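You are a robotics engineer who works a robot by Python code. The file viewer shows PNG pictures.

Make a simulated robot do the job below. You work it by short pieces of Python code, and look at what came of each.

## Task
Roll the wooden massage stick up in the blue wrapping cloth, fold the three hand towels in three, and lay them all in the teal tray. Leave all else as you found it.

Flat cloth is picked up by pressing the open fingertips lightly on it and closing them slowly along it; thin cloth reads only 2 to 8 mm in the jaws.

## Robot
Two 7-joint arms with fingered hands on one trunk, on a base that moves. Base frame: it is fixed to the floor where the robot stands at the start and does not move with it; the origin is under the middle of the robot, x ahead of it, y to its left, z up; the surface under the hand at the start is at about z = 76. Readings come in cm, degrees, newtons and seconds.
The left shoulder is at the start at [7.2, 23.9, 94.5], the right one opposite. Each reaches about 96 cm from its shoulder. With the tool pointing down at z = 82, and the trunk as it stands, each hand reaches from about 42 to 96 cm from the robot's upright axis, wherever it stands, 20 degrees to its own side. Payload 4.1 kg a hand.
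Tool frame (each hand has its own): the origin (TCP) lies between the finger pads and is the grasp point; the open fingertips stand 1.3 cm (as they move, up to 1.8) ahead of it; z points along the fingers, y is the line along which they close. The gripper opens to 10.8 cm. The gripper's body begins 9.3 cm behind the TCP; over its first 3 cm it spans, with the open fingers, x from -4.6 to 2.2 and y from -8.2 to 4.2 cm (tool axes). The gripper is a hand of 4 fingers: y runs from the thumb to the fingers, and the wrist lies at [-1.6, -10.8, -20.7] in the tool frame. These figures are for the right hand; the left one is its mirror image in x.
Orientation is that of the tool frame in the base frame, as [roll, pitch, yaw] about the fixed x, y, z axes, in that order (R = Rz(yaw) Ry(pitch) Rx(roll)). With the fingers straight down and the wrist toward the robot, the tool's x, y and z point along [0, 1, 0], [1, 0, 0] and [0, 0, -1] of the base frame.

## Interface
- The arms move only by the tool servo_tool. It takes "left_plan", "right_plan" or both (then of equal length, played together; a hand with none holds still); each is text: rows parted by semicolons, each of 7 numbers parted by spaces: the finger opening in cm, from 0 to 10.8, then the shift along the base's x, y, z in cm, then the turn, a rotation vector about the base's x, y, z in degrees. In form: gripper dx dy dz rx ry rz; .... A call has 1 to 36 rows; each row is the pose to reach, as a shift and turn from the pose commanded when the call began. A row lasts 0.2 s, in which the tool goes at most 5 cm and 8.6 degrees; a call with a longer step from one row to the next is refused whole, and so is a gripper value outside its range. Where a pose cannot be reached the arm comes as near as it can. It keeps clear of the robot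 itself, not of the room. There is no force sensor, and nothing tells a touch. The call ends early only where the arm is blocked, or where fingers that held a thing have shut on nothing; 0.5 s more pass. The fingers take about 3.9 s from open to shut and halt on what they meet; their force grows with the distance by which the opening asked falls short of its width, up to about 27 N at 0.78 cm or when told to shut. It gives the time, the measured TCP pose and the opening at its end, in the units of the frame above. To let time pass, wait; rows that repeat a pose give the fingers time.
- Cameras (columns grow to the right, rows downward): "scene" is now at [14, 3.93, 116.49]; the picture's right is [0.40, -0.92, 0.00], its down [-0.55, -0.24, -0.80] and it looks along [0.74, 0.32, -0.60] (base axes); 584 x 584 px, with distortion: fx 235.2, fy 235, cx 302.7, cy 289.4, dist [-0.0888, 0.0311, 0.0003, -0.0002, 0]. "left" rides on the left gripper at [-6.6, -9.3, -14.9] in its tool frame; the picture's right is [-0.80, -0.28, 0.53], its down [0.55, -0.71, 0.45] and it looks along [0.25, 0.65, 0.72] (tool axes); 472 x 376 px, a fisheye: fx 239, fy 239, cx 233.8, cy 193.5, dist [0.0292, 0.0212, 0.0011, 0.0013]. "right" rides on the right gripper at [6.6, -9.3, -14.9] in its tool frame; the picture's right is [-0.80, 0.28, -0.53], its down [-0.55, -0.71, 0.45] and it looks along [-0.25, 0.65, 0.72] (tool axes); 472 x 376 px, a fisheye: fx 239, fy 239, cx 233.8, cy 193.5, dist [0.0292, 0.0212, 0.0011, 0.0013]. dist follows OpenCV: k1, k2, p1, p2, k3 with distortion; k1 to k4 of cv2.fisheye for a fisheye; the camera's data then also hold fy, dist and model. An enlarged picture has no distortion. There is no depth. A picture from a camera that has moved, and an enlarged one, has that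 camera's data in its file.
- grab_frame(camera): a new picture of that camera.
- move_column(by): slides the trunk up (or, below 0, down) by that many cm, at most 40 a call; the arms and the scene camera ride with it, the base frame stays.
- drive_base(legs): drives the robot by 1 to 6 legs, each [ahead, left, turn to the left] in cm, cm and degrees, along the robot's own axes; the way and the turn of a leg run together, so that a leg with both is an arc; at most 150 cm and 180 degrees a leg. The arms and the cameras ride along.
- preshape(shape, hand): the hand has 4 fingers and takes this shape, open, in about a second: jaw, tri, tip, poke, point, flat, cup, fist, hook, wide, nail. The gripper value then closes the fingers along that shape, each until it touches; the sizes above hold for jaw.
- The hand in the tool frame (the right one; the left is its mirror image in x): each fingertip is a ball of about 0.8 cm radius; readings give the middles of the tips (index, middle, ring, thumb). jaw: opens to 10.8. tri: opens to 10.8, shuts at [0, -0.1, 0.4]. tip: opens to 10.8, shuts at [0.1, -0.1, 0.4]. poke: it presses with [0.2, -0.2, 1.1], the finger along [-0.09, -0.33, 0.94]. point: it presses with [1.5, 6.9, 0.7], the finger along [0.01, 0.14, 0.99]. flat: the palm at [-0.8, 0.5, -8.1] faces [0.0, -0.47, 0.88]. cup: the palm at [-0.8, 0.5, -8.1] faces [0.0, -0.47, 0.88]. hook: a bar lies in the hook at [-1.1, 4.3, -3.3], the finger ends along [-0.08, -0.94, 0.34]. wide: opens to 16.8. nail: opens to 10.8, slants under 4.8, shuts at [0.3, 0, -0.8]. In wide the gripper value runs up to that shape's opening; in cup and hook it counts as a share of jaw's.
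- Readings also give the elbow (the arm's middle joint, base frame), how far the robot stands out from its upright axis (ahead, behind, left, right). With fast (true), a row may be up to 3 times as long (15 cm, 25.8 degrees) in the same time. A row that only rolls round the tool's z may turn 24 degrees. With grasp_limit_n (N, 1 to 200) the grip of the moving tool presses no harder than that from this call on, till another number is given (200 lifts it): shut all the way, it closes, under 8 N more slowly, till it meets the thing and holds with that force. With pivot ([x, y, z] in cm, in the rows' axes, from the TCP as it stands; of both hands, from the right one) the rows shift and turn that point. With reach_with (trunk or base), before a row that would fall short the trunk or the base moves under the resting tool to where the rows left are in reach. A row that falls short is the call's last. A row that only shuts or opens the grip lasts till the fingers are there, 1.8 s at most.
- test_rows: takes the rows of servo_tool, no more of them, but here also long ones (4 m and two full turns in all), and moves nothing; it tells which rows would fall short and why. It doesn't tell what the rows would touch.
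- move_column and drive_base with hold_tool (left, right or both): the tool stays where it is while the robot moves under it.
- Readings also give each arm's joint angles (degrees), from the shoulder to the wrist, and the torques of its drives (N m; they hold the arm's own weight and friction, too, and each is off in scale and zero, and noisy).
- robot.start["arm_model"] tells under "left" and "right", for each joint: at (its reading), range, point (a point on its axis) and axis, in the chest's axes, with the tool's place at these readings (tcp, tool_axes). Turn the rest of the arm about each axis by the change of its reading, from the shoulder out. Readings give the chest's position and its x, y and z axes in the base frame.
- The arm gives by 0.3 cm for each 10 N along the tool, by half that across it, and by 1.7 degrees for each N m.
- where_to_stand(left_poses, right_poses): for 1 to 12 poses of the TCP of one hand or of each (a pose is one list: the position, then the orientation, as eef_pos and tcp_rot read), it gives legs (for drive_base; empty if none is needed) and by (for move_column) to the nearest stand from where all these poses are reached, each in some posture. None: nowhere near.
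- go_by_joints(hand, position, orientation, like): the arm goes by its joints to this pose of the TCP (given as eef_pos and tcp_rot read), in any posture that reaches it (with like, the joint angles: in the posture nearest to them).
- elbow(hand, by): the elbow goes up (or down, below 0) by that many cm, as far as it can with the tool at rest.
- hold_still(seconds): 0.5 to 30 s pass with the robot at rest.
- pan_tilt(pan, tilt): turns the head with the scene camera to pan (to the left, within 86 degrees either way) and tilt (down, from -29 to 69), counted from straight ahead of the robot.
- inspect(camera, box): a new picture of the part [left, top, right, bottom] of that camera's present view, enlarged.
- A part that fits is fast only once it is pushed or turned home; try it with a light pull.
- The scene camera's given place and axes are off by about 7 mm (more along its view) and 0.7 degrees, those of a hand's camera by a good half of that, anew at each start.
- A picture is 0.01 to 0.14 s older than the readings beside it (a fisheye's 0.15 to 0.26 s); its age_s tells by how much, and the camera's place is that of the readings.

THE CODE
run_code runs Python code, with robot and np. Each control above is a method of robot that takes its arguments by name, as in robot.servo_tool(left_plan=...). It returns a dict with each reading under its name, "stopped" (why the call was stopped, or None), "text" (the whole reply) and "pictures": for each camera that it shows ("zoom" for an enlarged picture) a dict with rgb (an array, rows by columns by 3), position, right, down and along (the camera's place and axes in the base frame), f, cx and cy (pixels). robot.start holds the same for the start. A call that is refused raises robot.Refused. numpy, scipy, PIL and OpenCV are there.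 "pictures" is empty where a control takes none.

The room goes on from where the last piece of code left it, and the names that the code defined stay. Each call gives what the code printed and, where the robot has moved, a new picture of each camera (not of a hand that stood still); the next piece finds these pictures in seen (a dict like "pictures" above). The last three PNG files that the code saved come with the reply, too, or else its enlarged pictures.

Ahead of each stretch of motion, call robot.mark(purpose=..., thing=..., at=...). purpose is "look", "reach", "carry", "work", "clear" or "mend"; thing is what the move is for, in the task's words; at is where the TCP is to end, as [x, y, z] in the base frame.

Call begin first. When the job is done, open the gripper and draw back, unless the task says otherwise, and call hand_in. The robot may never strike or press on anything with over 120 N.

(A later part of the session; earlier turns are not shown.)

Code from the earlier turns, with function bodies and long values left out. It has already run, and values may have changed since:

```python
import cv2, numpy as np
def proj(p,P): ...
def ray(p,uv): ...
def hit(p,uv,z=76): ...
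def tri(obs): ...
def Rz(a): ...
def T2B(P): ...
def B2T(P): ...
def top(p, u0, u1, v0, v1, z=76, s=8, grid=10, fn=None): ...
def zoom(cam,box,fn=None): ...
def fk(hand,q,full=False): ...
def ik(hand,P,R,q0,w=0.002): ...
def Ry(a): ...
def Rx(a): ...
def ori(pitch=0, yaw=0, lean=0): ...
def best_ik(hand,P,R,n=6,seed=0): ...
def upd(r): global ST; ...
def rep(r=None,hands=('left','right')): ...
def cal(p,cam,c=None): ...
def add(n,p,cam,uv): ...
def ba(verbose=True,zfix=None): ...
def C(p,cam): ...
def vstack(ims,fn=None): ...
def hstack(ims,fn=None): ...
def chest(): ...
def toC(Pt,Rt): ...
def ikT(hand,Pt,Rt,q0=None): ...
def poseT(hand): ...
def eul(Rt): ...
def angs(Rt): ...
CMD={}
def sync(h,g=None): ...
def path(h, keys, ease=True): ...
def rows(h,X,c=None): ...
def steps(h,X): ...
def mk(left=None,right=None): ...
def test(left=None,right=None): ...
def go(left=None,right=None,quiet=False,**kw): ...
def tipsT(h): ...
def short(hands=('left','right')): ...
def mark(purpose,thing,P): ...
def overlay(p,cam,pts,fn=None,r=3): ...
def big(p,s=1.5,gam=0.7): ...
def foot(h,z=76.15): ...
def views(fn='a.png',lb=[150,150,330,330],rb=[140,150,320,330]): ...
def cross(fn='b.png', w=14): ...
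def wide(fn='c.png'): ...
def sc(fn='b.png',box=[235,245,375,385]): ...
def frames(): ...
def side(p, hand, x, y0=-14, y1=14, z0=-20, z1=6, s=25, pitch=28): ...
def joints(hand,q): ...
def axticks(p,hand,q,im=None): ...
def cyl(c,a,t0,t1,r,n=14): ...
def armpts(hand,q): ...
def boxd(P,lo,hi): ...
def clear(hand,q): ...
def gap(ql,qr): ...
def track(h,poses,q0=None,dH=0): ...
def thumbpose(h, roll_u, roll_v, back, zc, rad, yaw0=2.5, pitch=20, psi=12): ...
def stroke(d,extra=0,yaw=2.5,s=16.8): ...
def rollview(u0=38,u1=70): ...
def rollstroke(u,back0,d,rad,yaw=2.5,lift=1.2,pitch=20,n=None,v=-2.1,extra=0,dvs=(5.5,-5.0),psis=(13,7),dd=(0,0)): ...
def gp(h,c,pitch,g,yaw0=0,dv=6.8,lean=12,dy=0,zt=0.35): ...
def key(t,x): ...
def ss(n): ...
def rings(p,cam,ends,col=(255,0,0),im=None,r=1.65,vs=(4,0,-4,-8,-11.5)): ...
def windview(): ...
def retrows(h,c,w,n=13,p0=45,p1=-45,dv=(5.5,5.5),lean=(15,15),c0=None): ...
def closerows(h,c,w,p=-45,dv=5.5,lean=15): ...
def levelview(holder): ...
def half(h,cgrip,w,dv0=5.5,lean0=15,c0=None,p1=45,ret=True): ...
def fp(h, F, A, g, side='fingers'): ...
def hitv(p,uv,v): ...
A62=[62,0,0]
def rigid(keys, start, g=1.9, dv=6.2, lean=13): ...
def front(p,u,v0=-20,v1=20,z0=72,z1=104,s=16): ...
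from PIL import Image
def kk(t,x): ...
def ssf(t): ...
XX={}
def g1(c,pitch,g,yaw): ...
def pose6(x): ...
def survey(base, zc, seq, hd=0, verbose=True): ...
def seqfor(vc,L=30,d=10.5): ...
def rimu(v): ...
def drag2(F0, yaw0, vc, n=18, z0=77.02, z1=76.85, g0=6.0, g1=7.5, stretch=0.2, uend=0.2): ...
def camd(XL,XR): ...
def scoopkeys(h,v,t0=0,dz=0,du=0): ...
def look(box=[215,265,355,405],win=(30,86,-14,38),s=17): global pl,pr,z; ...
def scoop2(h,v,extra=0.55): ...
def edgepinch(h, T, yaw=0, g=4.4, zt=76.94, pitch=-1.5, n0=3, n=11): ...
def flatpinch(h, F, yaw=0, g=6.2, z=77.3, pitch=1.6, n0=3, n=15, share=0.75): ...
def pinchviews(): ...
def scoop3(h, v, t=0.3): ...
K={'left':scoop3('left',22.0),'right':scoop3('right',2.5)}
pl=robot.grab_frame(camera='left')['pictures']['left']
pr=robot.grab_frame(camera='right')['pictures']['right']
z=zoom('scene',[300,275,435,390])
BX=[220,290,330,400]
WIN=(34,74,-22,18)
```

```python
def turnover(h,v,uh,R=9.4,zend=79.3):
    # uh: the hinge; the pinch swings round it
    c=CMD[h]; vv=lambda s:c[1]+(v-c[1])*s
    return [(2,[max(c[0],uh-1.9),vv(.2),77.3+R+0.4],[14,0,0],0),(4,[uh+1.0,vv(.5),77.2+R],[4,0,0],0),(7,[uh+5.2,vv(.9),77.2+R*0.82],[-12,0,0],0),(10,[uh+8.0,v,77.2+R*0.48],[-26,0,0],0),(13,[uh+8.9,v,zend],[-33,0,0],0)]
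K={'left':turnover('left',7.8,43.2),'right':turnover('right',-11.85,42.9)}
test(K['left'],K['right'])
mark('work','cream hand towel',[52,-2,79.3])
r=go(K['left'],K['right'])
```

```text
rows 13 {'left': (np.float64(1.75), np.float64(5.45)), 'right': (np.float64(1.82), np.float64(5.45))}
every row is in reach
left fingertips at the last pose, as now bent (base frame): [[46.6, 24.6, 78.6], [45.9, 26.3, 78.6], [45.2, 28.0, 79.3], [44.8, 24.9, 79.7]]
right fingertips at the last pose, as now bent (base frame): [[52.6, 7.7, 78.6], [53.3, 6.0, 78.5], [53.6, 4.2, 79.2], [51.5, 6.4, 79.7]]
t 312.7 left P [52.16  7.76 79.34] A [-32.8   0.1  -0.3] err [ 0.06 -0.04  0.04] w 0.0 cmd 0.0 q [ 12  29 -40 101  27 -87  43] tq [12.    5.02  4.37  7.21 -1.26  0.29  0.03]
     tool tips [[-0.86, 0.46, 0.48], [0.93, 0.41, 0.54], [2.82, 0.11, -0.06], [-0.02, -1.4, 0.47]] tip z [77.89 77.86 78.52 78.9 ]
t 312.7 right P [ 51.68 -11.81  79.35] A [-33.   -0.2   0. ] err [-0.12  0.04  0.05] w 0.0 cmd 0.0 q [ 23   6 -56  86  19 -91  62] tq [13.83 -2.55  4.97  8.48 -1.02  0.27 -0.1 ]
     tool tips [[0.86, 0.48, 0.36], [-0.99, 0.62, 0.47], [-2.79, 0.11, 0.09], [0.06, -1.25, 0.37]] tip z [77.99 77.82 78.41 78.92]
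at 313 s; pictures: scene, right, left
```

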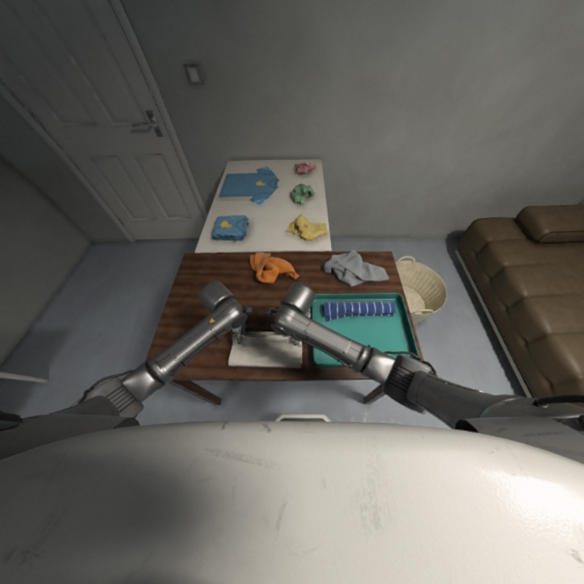

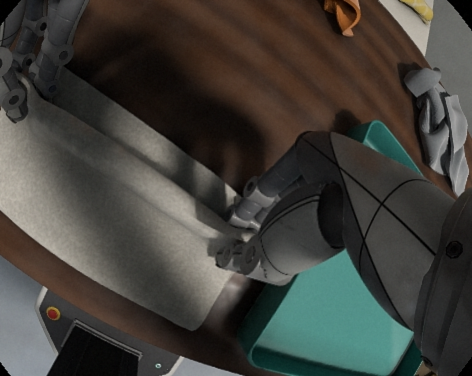

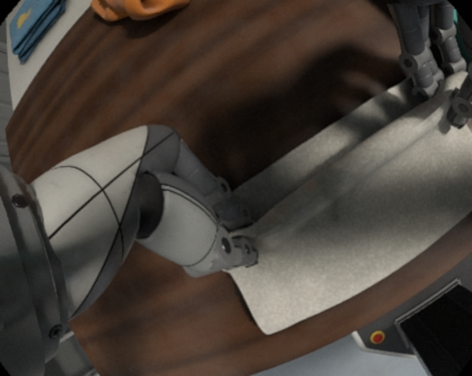

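```python
look(box=BX,win=WIN,s=22)
hstack([top(C(pl,'left'),38,62,-8,14,z=77,s=26,grid=2),top(C(pr,'right'),38,62,-18,4,z=77,s=26,grid=2)],'a.png')
```

```text
at 313 s; pictures: b.png, c.png, a.png
```

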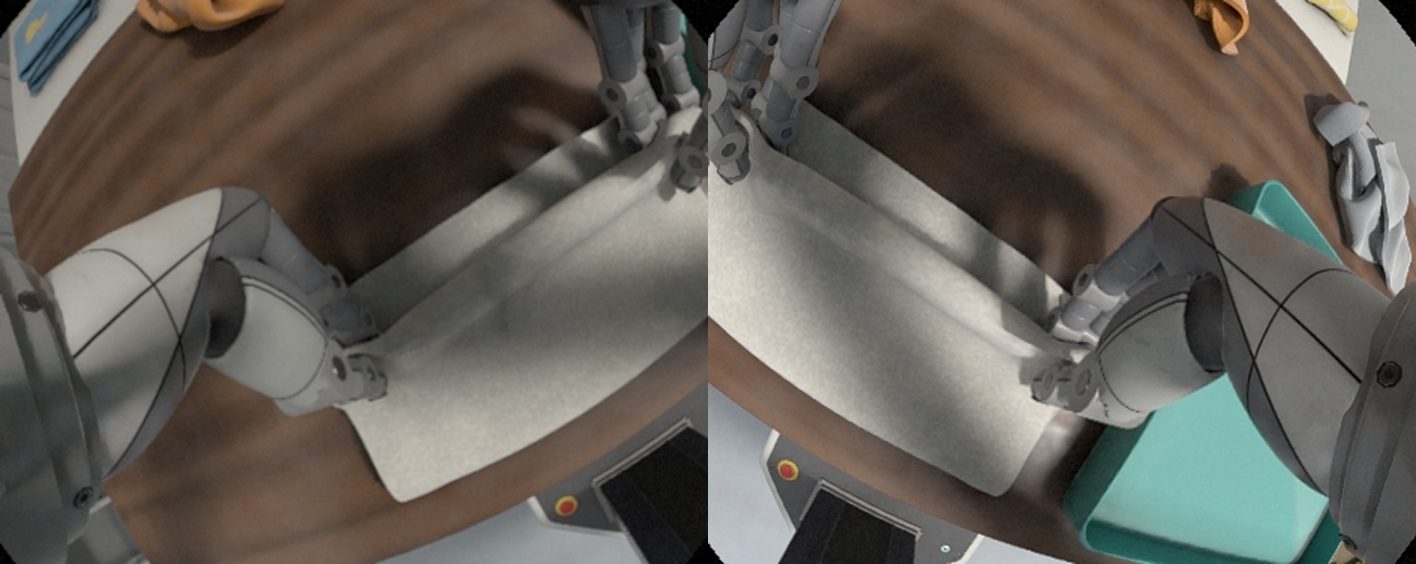

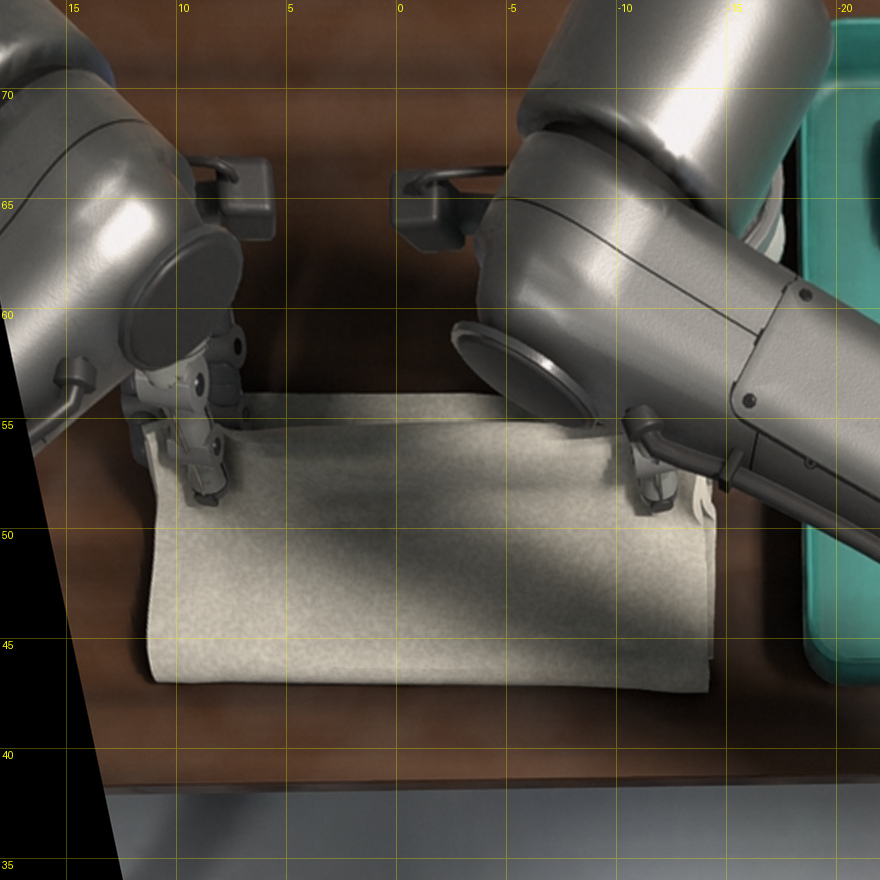

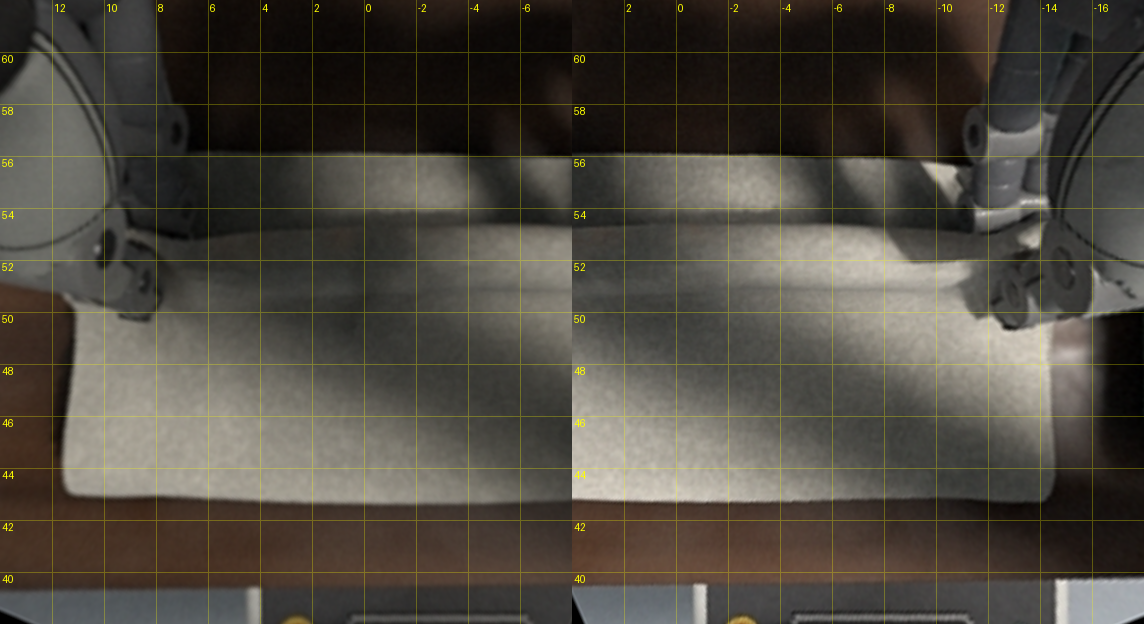

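```python
def release_fwd(h,hv,n=17):
    c=CMD[h].copy()
    return [(1,c[:3]+[0.1,0,-0.1],None,1.3),(3,c[:3]+[0.7,0,-0.1],None,2.6),(6,c[:3]+[3.8,0,0.5],[-28,0,0],4.2),(10,[c[0]+1.5,(c[1]+hv[1])/2,84.0],[-12,0,0],6.4),kk(n,hv)]
K={h:release_fwd(h,fp(h,[46.7,v,82.0],[18,0,0],9)) for h,v in (('left',8.0),('right',-11.6))}
test(K['left'],K['right'])
mark('reach','cream hand towel',[41.5,-2,80.5])
r=go(K['left'],K['right'])
```

```text
rows 17 {'left': (np.float64(2.26), np.float64(5.25)), 'right': (np.float64(2.21), np.float64(5.25))}
every row is in reach
left fingertips at the last pose, as now bent (base frame): [[37.0, 21.2, 80.4], [36.3, 23.0, 80.4], [35.3, 24.5, 80.8], [35.0, 21.5, 79.9]]
right fingertips at the last pose, as now bent (base frame): [[43.2, 4.5, 80.5], [44.0, 2.8, 80.5], [44.0, 0.9, 80.7], [41.9, 3.1, 80.0]]
t 316.7 left P [41.45  7.9  80.79] A [18.  -0.2  0. ] err [-0.09 -0.1   0.06] w 7.65 cmd 9.0 q [-31  24 -33 108 -52 -30  69] tq [-2.75  2.76  1.57  9.29 -1.14  0.46  0.03]
     tool tips [[-0.86, 4.52, 0.5], [1.01, 4.52, 0.5], [2.72, 4.67, 0.04], [0.57, -4.47, 0.24]] tip z [80.91 80.91 81.4  78.38]
t 316.7 right P [ 41.39 -11.61  80.75] A [17.8  0.1  0. ] err [-0.15 -0.01  0.02] w 8.06 cmd 9.0 q [  3  15 -83  95 -51 -79  94] tq [ 5.36 -3.1   2.35  8.65 -1.53  0.16  0.16]
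     tool tips [[0.85, 4.76, 0.44], [-0.99, 4.72, 0.38], [-2.77, 4.85, 0.12], [-0.53, -4.84, 0.29]] tip z [80.99 81.03 81.32 78.19]
at 317 s; pictures: scene, right, left
```

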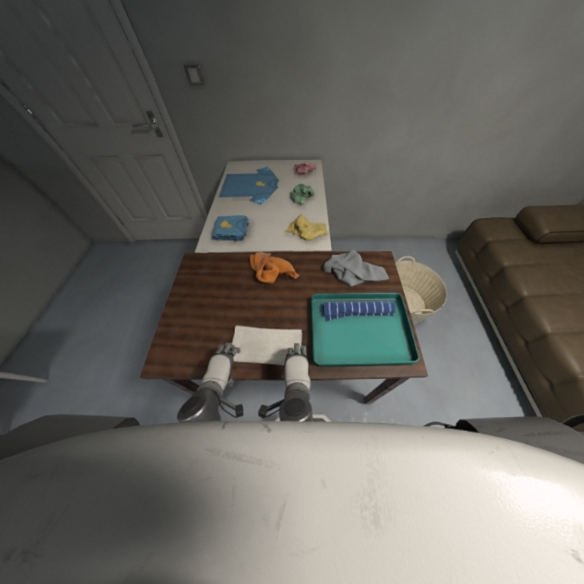

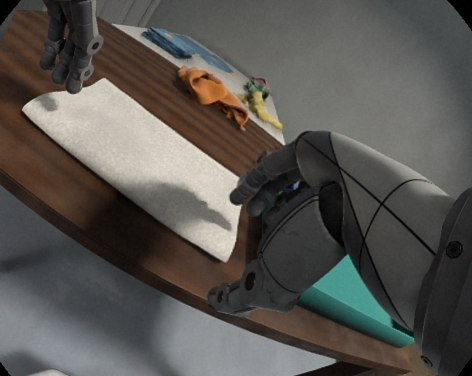

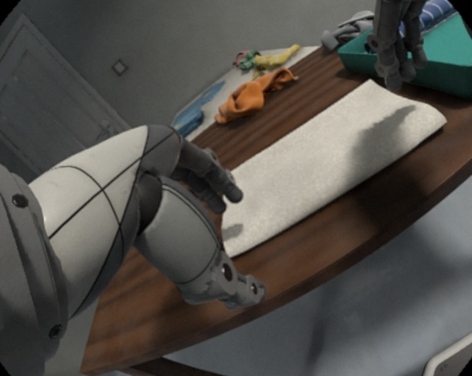

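```python
look(box=BX,win=WIN,s=22)
```

```text
at 317 s; pictures: b.png, c.png
```

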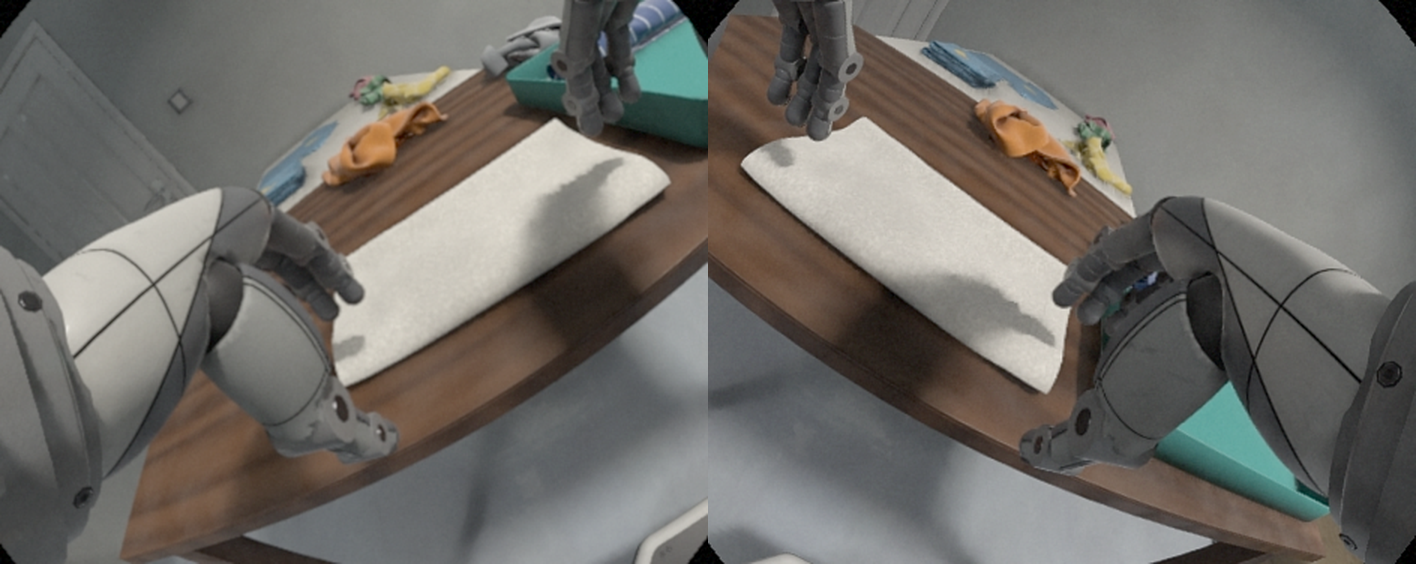

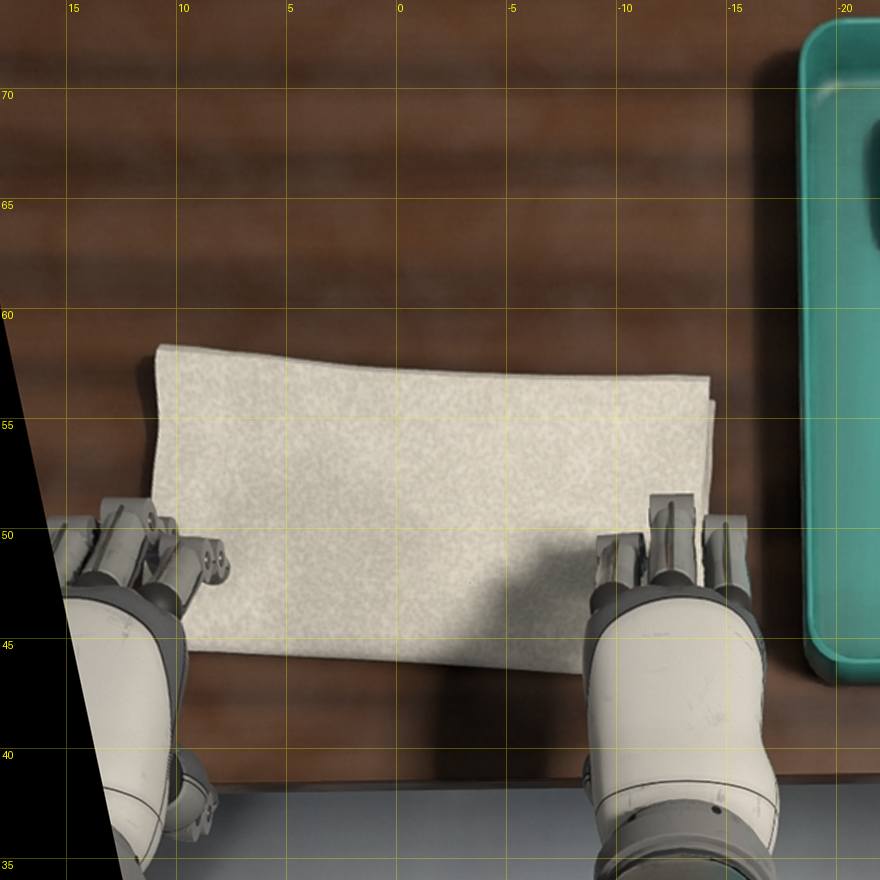

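```python
F0={'left':[48.1,8.3],'right':[47.0,-11.4]}
X0={h:path(h,[kk(4,fp(h,[*F0[h],78.6],[1,-3,0],8)),kk(6,fp(h,[*F0[h],77.62],[0,-3,0],8))]) for h in F0}
D=drag2(F0,{'left':-3,'right':-3},-1.55,n=12,z0=77.6,z1=77.33,g0=8,g1=7.5,stretch=0,uend=0.1)
XL=np.vstack([X0['left'],D['left']]); XR=np.vstack([X0['right'],D['right']])
print(XR.round(1)); test(XL,XR)
mark('reach','cream hand towel',[35,-1.5,74.8])
r=go(XL,XR)
```

```text
[[ 41.7 -11.5  80.5  14.4  -0.7   0.    8.8]
 [ 41.9 -11.3  80.    8.9  -1.7   0.    8.5]
 [ 42.1 -11.2  79.4   3.7  -2.6   0.    8.2]
 [ 42.2 -11.1  78.9   1.   -3.    0.    8. ]
 [ 42.2 -11.1  78.4   0.3  -3.    0.    8. ]
 [ 42.2 -11.1  78.    0.   -3.    0.    8. ]
 [ 41.9 -11.2  77.4   6.5  -2.9   0.    8. ]
 [ 41.4 -11.2  76.8  13.   -2.7   0.    7.9]
 [ 40.9 -11.2  76.2  19.5  -2.4   0.    7.9]
 [ 40.3 -11.3  75.7  26.   -2.    0.    7.9]
 [ 39.8 -11.3  75.2  32.5  -1.5   0.    7.8]
 [ 39.2 -11.3  74.8  38.   -1.    0.    7.8]
 [ 38.3 -11.4  74.8  38.   -0.6   0.    7.7]
 [ 37.5 -11.4  74.8  38.   -0.2   0.    7.6]
 [ 36.8 -11.4  74.8  38.   -0.    0.    7.6]
 [ 36.1 -11.4  74.8  38.   -0.    0.    7.6]
 [ 35.5 -11.4  74.8  38.   -0.    0.    7.5]
 [ 35.1 -11.4  74.8  38.   -0.    0.    7.5]]
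rows 18 {'left': (np.float64(1.06), np.float64(6.52)), 'right': (np.float64(0.83), np.float64(6.52))}
every row is in reach
left fingertips at the last pose, as now bent (base frame): [[34.0, 20.5, 77.5], [33.4, 22.2, 77.5], [32.5, 23.8, 77.9], [26.1, 19.1, 71.6]]
right fingertips at the last pose, as now bent (base frame): [[40.6, 3.8, 77.7], [41.2, 2.0, 77.7], [41.7, 0.3, 77.9], [33.5, -0.4, 71.5]]
t 321.4 left P [34.95  8.28 75.1 ] A [38.3 -0.1  0.1] err [ 0.08 -0.04  0.26] w 7.65 cmd 7.5 q [ -28   32  -43   83 -117  -47  145] tq [-6.93  6.93  0.1   3.7   0.28  0.28  0.  ]
     tool tips [[-0.8, 4.6, 0.33], [0.93, 4.66, 0.37], [2.81, 4.45, 0.04], [0.47, -4.63, 0.29]] tip z [76.89 76.9  77.03 71.2 ]
t 321.4 right P [ 35.11 -11.43  75.08] A [38.2 -0.1  0.2] err [-0.04 -0.01  0.24] w 7.83 cmd 7.5 q [  0  11 -92  68 -77 -84 123] tq [ 0.76 -2.3  -0.32  6.34 -0.06  0.07  0.06]
     tool tips [[0.75, 4.65, 0.46], [-0.94, 4.75, 0.4], [-2.72, 4.52, 0.0], [-0.49, -4.54, 0.35]] tip z [76.8  76.9  77.07 71.2 ]
at 321 s; pictures: scene, right, left
```

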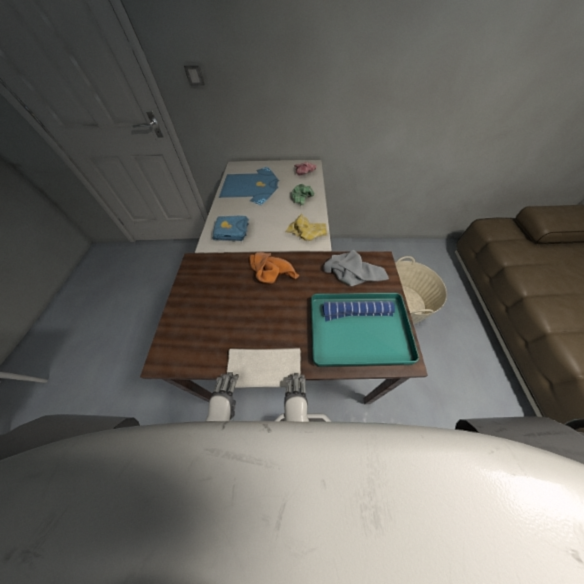

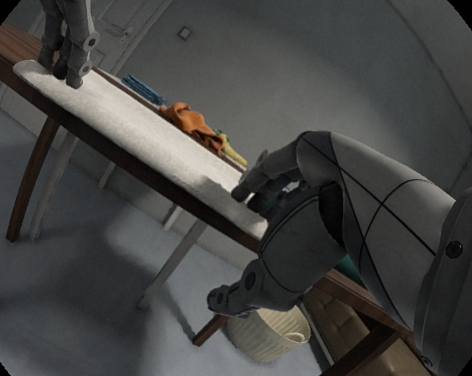

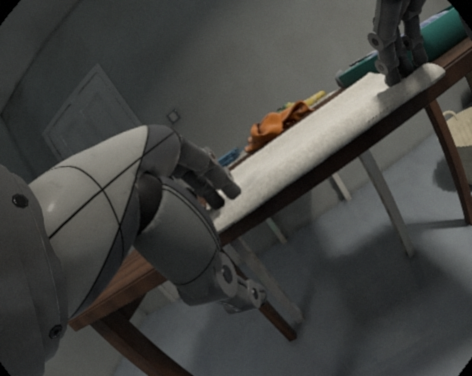

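```python
look(box=[220,305,330,415],win=(28,62,-22,18),s=22)
```

```text
at 321 s; pictures: b.png, c.png
```

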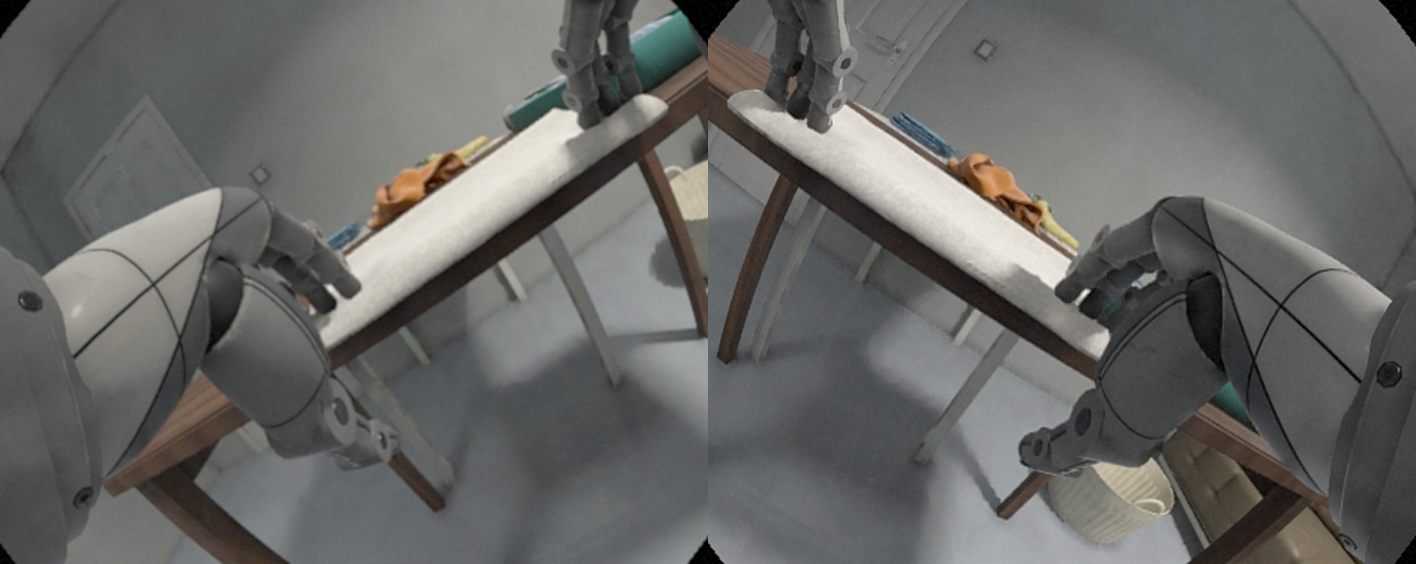

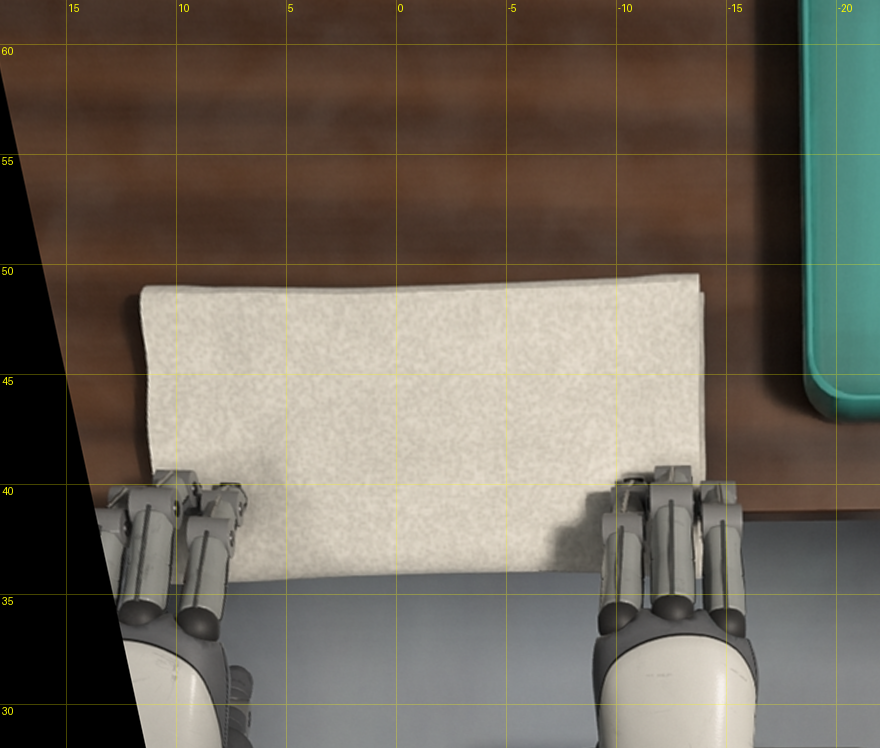

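```python
def scoop4(h,v,t=0.6,zp=77.33):
    ue=rimu(v)
    return [kk(2,fp(h,[ue-0.4,v,zp-0.05],[42,0,0],7.3)),kk(4,fp(h,[ue+0.1,v,77.7+t],[52,0,0],6.6)),kk(7,fp(h,[ue+0.7,v,77.8+t],A62,5.4)),kk(10,fp(h,[ue-1.05,v,73.5],A62,3.7+t,'thumb')),
          kk(13,fp(h,[ue-1.15,v,75.1],A62,2.1+t,'thumb')),kk(18,fp(h,[ue-1.3,v,76.1],A62,0,'thumb'))]
K={'left':scoop4('left',8.3),'right':scoop4('right',-11.4)}
mark('reach','cream hand towel',[37.5,-1.5,76.9])
r=go(K['left'],K['right'],grasp_limit_n=10)
```

```text
t 326.3 left P [37.41  8.21 77.17] A [62.3 -0.1  0.1] err [-0.01 -0.09  0.23] w 0.0 cmd 0.0 q [ -20   27  -45   65 -133  -74  161] tq [-4.83  4.98  0.35  2.8   0.33  0.26  0.  ]
     tool tips [[-0.86, 0.91, 0.44], [0.95, 0.95, 0.55], [2.83, 0.24, 0.17], [0.05, -1.17, 0.38]] tip z [76.97 76.96 76.51 75.16]
t 326.3 right P [ 37.64 -11.36  77.09] A [62.1  0.1 -0.1] err [-0.07  0.04  0.15] w 0.0 cmd 0.0 q [  3   3 -94  44 -91 -98 138] tq [ 2.08 -4.54  0.94  4.98 -0.15 -0.26 -0.02]
     tool tips [[0.89, 0.83, 0.48], [-0.99, 0.98, 0.59], [-2.69, 0.05, 0.03], [-0.05, -1.3, 0.43]] tip z [76.8  76.88 76.32 74.94]
at 326 s; pictures: scene, right, left
```

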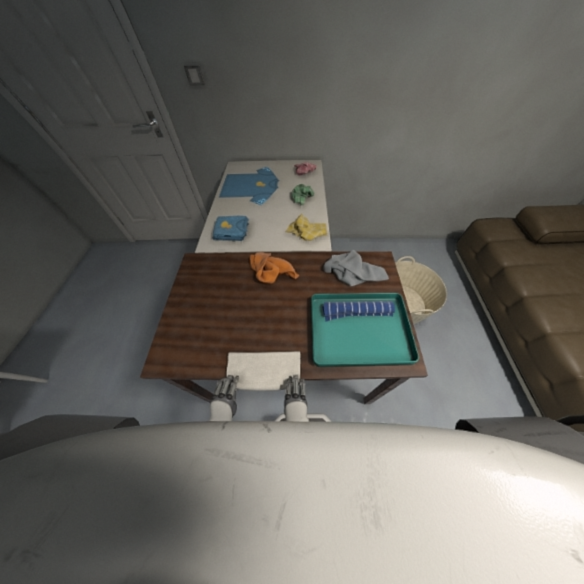

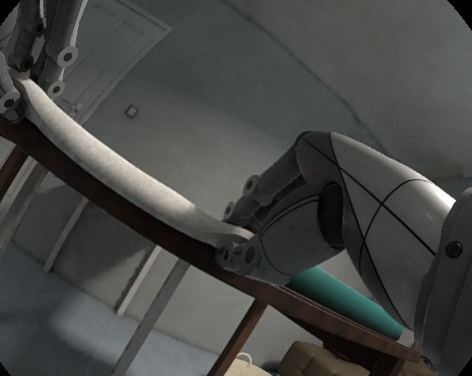

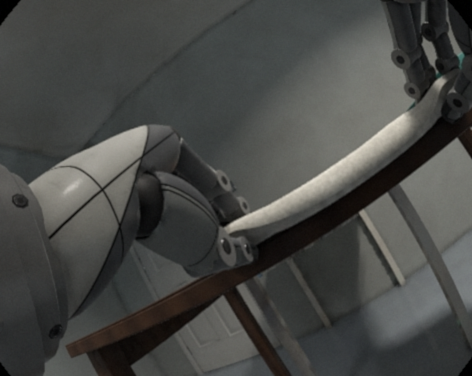

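```python
look(box=[220,305,330,415],win=(28,62,-22,18),s=22); views('a.png')
def carrykeys(h,dv,dz=0):
    c=CMD[h]; v=c[1]
    return [(3,[c[0]+0.2,v,81],[60,0,0],0),(7,[40.5,v+dv*0.08,89],[56,0,0],0),(12,[48,v+dv*0.5,92.5+dz],[50,0,0],0),(19,[58,v+dv,91+dz],[42,0,0],0)]
dv=-36.2-(-1.3)
K={h:carrykeys(h,dv) for h in ('left','right')}
for h in K:
    v=CMD[h][1]+dv
    X=path(h,K[h]+[(23,[56,v,85],[35,0,0],0),(27,[51.5,v,79.8],[22,0,0],0)])
    o=track(h,[(x[:3],x[3:6]) for x in X]); print(h,[(q[2]['table'],q[2]['tray']) for q in o[::3]+[o[-1]]],o[18][0].round(),o[-1][0].round())
    XX[h]=X
test(XX['left'],XX['right'])
```

```text
left [(np.float64(19.6), np.float64(33.6)), (np.float64(19.3), np.float64(33.5)), (np.float64(18.4), np.float64(32.1)), (np.float64(16.1), np.float64(26.5)), (np.float64(13.7), np.float64(16.9)), (np.float64(11.8), np.float64(10.4)), (np.float64(11.7), np.float64(8.9)), (np.float64(9.3), np.float64(7.8)), (np.float64(8.9), np.float64(9.8)), (np.float64(10.0), np.float64(11.1))] [ -11.  -18.  -37.   74. -109.  -36.   96.] [-15. -20. -37.  68. -90. -37.  83.]
right [(np.float64(18.8), np.float64(22.2)), (np.float64(18.4), np.float64(22.0)), (np.float64(17.4), np.float64(20.8)), (np.float64(15.8), np.float64(17.8)), (np.float64(14.1), np.float64(14.6)), (np.float64(12.8), np.float64(11.4)), (np.float64(13.0), np.float64(10.6)), (np.float64(11.0), np.float64(9.3)), (np.float64(10.4), np.float64(9.9)), (np.float64(10.9), np.float64(11.3))] [ 19.  64. -83. 101. -64. -64. 136.] [ 17.  60. -88.  96. -53. -55. 133.]
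rows 27 {'left': (np.float64(3.91), np.float64(3.95)), 'right': (np.float64(3.92), np.float64(3.95))}
every row is in reach
left fingertips at the last pose, as now bent (base frame): [[58.8, -7.6, 79.7], [58.2, -5.9, 79.6], [56.8, -4.4, 79.8], [56.6, -7.5, 79.0]]
right fingertips at the last pose, as now bent (base frame): [[64.9, -24.4, 79.7], [65.7, -26.1, 79.6], [65.4, -28.0, 79.8], [63.4, -25.9, 79.0]]
at 326 s; pictures: scene, b.png, c.png, a.png
```

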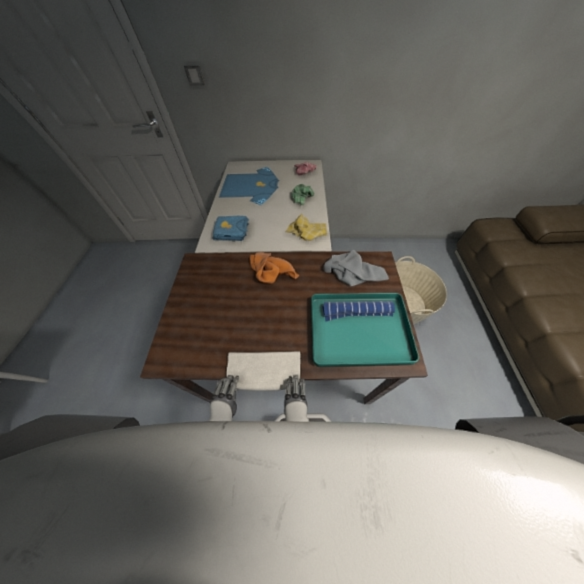

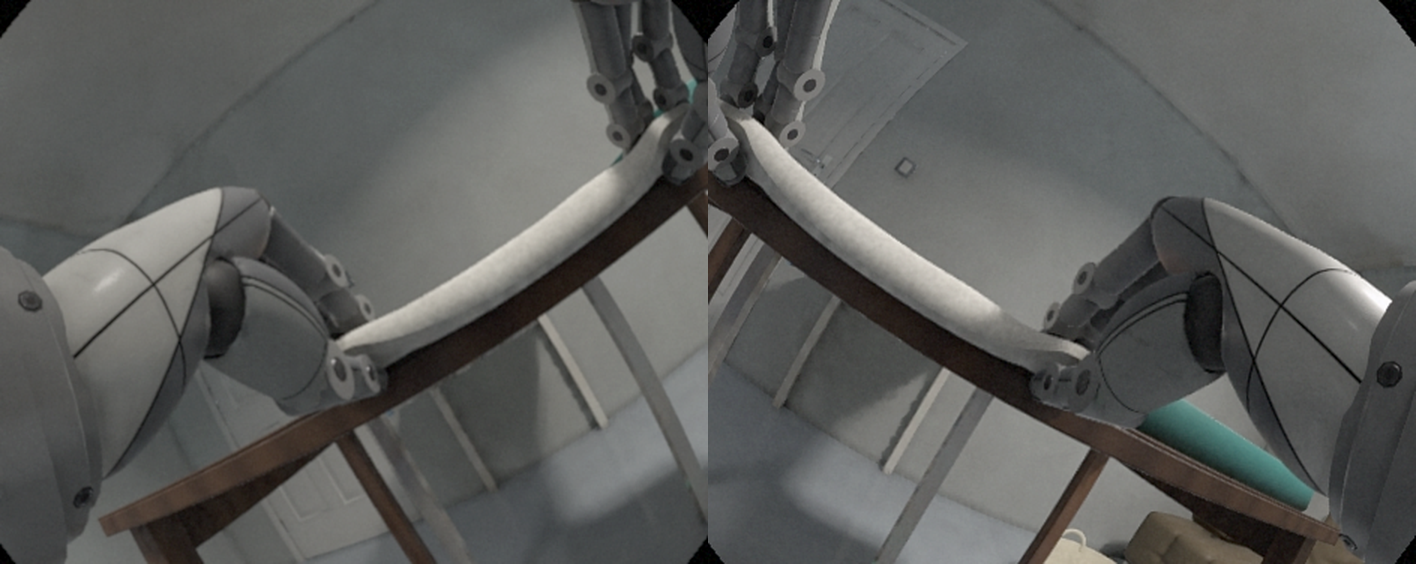

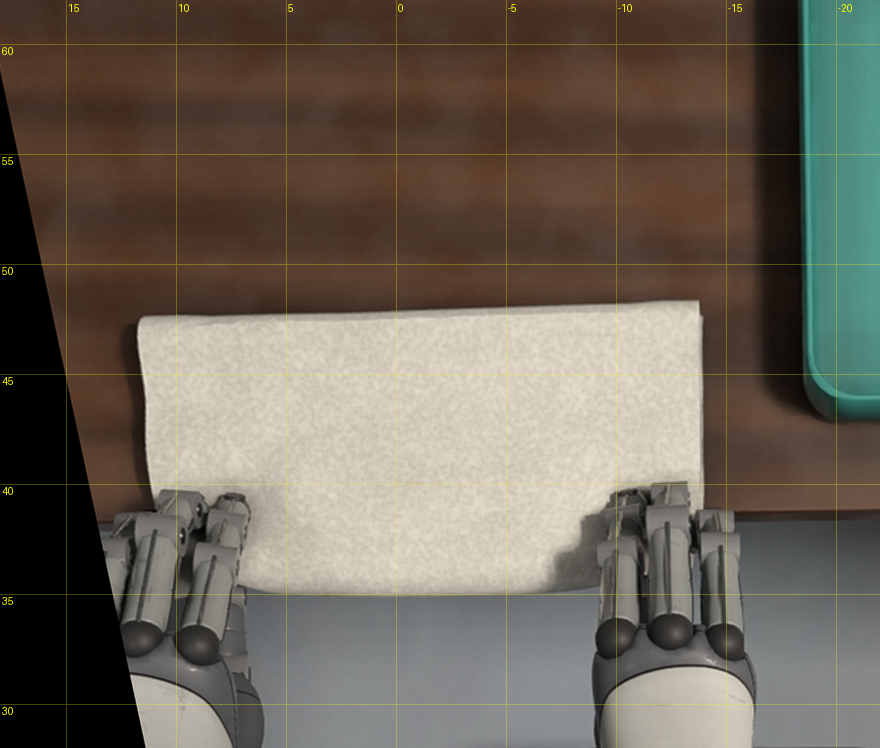

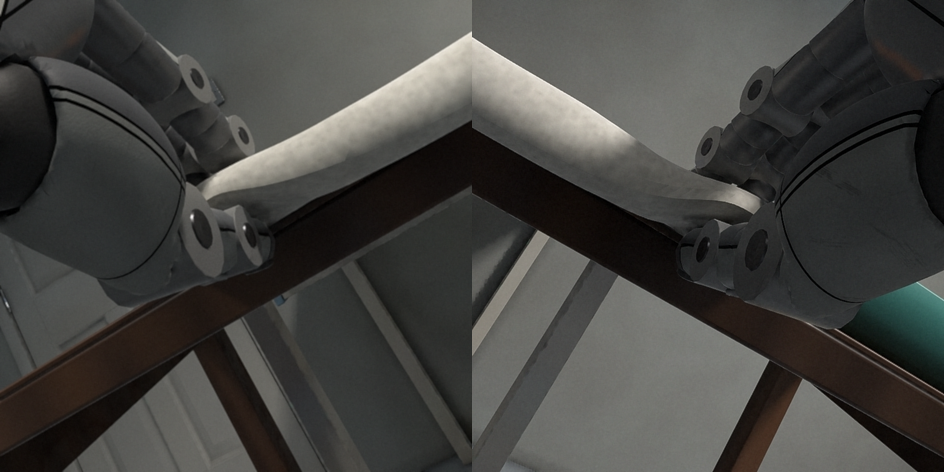

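```python
def carrykeys(h,dv,dz=0):
    c=CMD[h]; v=c[1]
    return [(3,[c[0]+0.2,v,81.5],[60,0,0],0),(7,[40.8,v+dv*0.06,90.5],[56,0,0],0),(12,[48,v+dv*0.5,93+dz],[50,0,0],0),(19,[58,v+dv,91+dz],[42,0.5,0],0)]
K={h:carrykeys(h,dv) for h in ('left','right')}
mark('carry','cream hand towel',[51.5,-36.3,79.8])
r=go(K['left'],K['right'])
```

```text
t 332.2 left P [ 57.96 -26.59  91.  ] A [42.2  0.7 -0.1] err [-0.04  0.01  0.  ] w 0.0 cmd 0.0 q [ 19   2 -77  76 -63 -77  99] tq [10.24 -8.58  2.75  8.23 -1.54 -0.04  0.03]
     tool tips [[-1.03, 0.69, 0.6], [0.96, 0.75, 0.63], [2.81, -0.05, 0.03], [0.01, -1.39, 0.48]] tip z [90.22 90.24 90.14 88.91]
t 332.2 right P [ 57.96 -46.26  91.01] A [42.   0.4  0.1] err [-0.04  0.04  0.01] w 0.0 cmd 0.0 q [ 20  64 -84 102 -64 -65 137] tq [ 9.82 12.18  6.77  5.3  -0.58 -0.91  0.14]
     tool tips [[1.03, 0.7, 0.51], [-0.9, 0.88, 0.53], [-2.73, 0.09, -0.05], [-0.02, -1.38, 0.34]] tip z [90.3  90.4  90.3  89.03]
at 332 s; pictures: scene, right, left
```

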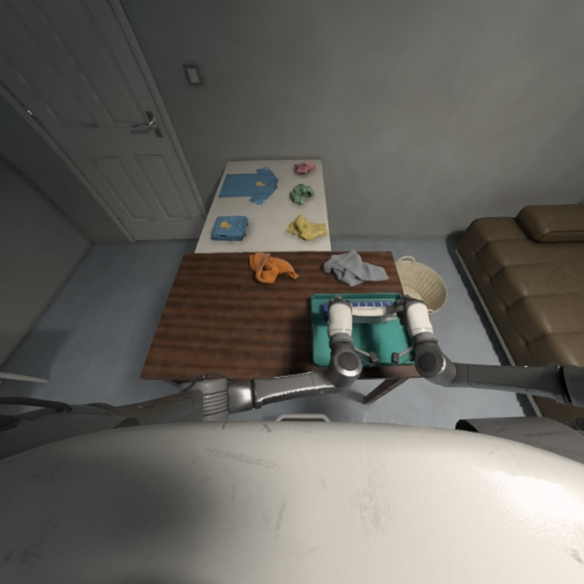

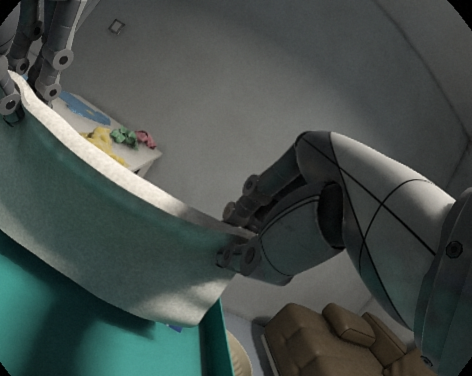

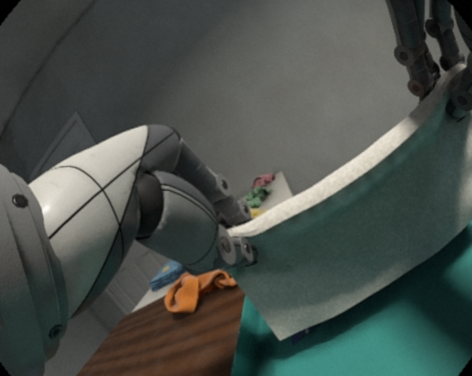

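```python
TB=[295,270,435,410]; TW=(36,76,-58,-14)
look(box=TB,win=TW,s=20); Image.fromarray(z['rgb']).save('a.png')
```

```text
at 333 s; pictures: b.png, c.png, a.png
```

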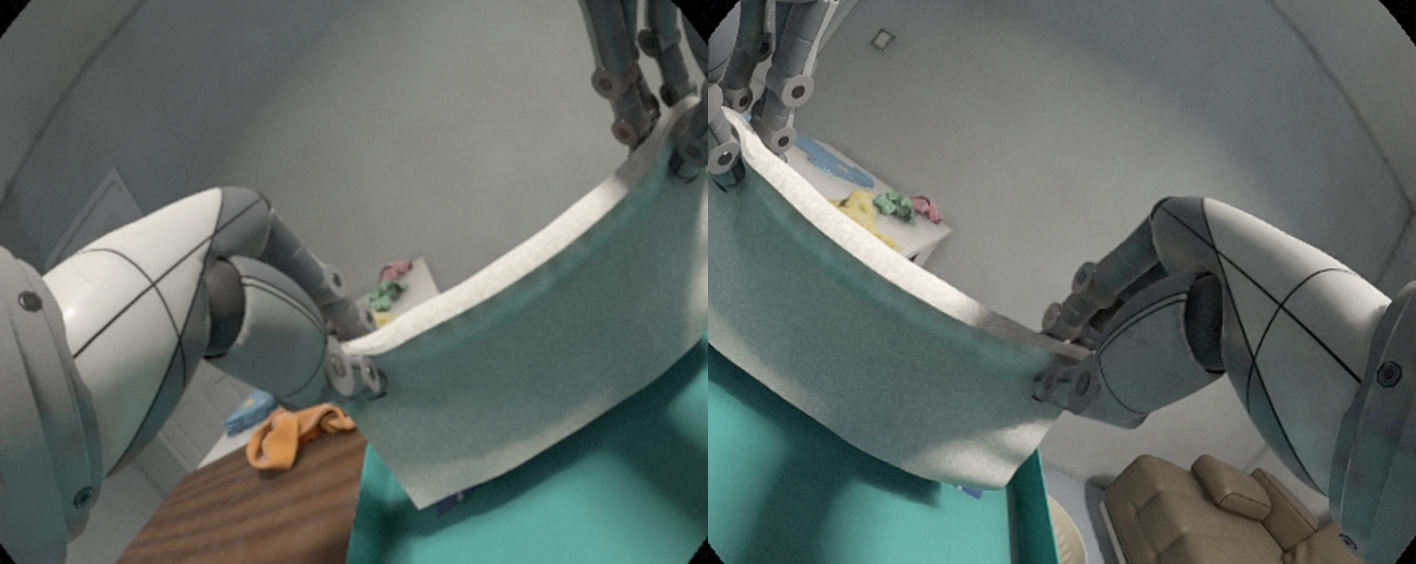

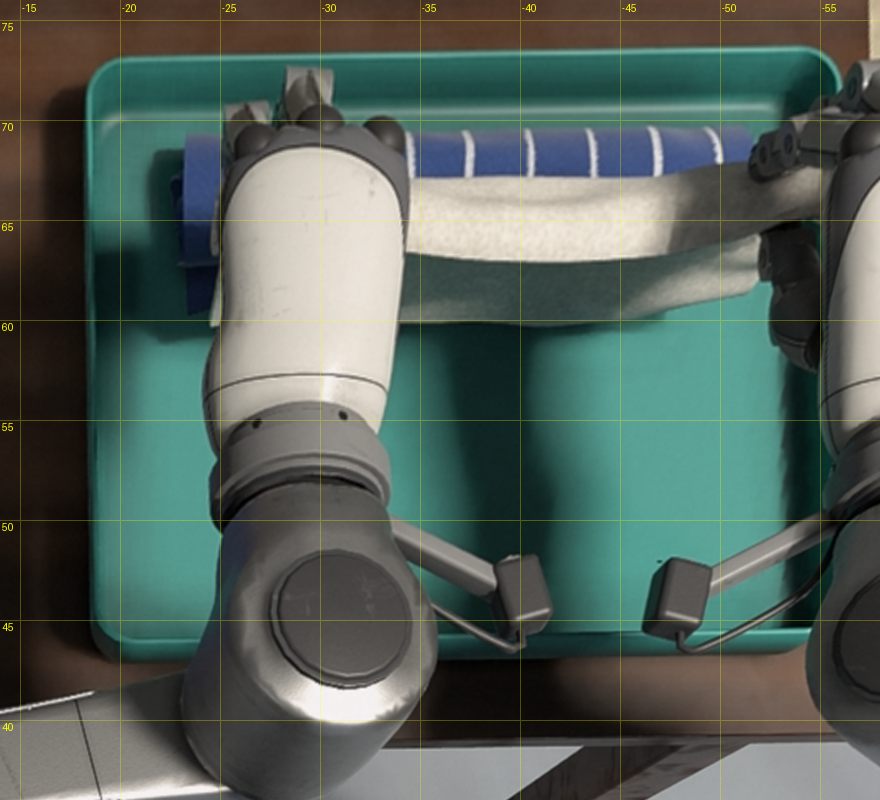

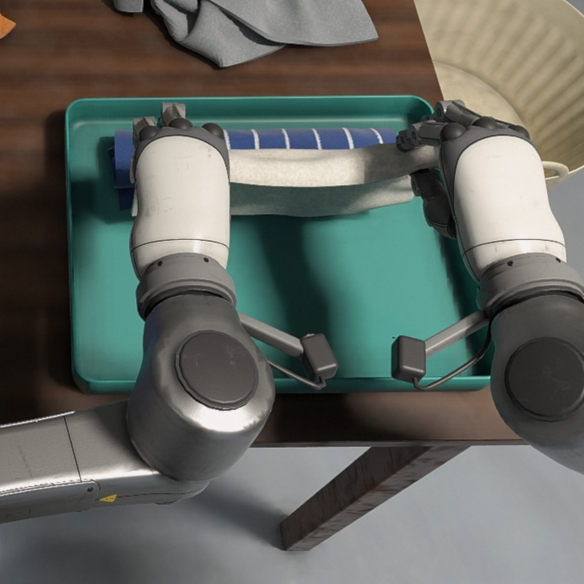

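```python
def laykeys(h,dz=0,uf=60.4,ue=50.3):
    v=CMD[h][1]
    return [(2,[uf-0.7,v,88.6+dz],[42,0.5,0],0),(4,[uf,v,86.9+dz],[42,0.5,0],0),(5,[uf-2.6,v,85.7+dz],[41,0.5,0],0),(7,[ue+2.9,v,83.2+dz],[35,0.5,0],0),(9,[ue+0.8,v,81.1+dz],[28,0.5,0],0),(11,[ue,v,79.7+dz],[22,0.5,0],0)]
K={h:laykeys(h) for h in ('left','right')}
test(K['left'],K['right'])
r=go(K['left'],K['right'])
```

```text
rows 11 {'left': (np.float64(2.86), np.float64(3.6)), 'right': (np.float64(2.86), np.float64(3.6))}
every row is in reach
left fingertips at the last pose, as now bent (base frame): [[57.4, -8.2, 79.5], [56.8, -6.3, 79.4], [55.3, -5.0, 79.7], [55.3, -7.9, 78.7]]
right fingertips at the last pose, as now bent (base frame): [[63.6, -24.7, 79.5], [64.5, -26.4, 79.6], [64.2, -28.5, 79.8], [62.2, -26.3, 78.9]]
t 335.9 left P [ 50.22 -26.63  79.71] A [21.8  0.6  0.3] err [-0.08 -0.03  0.01] w 0.0 cmd 0.0 q [ 10   0 -77  73 -51 -72  96] tq [ 7.63 -9.96  1.63  8.2  -1.58  0.09  0.06]
     tool tips [[-1.02, 0.53, 0.53], [1.0, 0.62, 0.48], [2.81, -0.05, 0.03], [0.05, -1.49, 0.5]] tip z [78.61 78.7  78.88 77.89]
t 335.9 right P [ 50.24 -46.22  79.74] A [22.1  0.6  0.2] err [-0.06  0.08  0.04] w 0.0 cmd 0.0 q [ 16  61 -89  98 -54 -56 133] tq [ 7.82 12.92  4.85  5.33 -0.77 -0.6  -0.03]
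     tool tips [[0.92, 0.62, 0.55], [-0.9, 0.88, 0.53], [-2.73, 0.09, -0.05], [-0.02, -1.38, 0.34]] tip z [78.67 78.78 79.01 78.11]
at 336 s; pictures: scene, right, left
```

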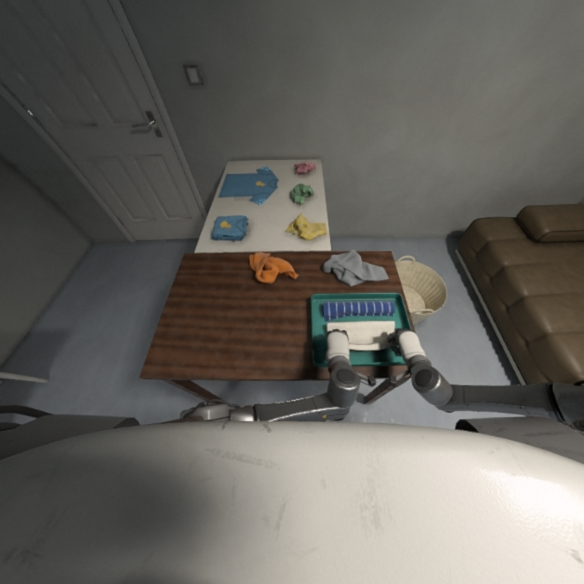

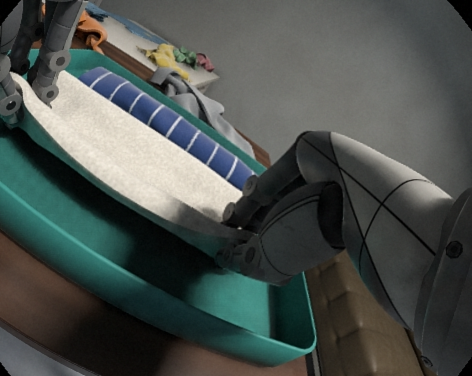

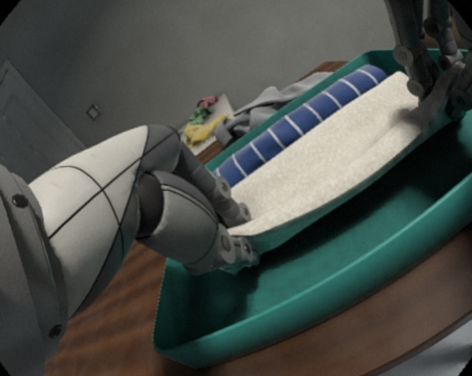

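```python
look(box=TB,win=TW,s=20); Image.fromarray(z['rgb']).save('a.png')
```

```text
at 336 s; pictures: b.png, c.png, a.png
```

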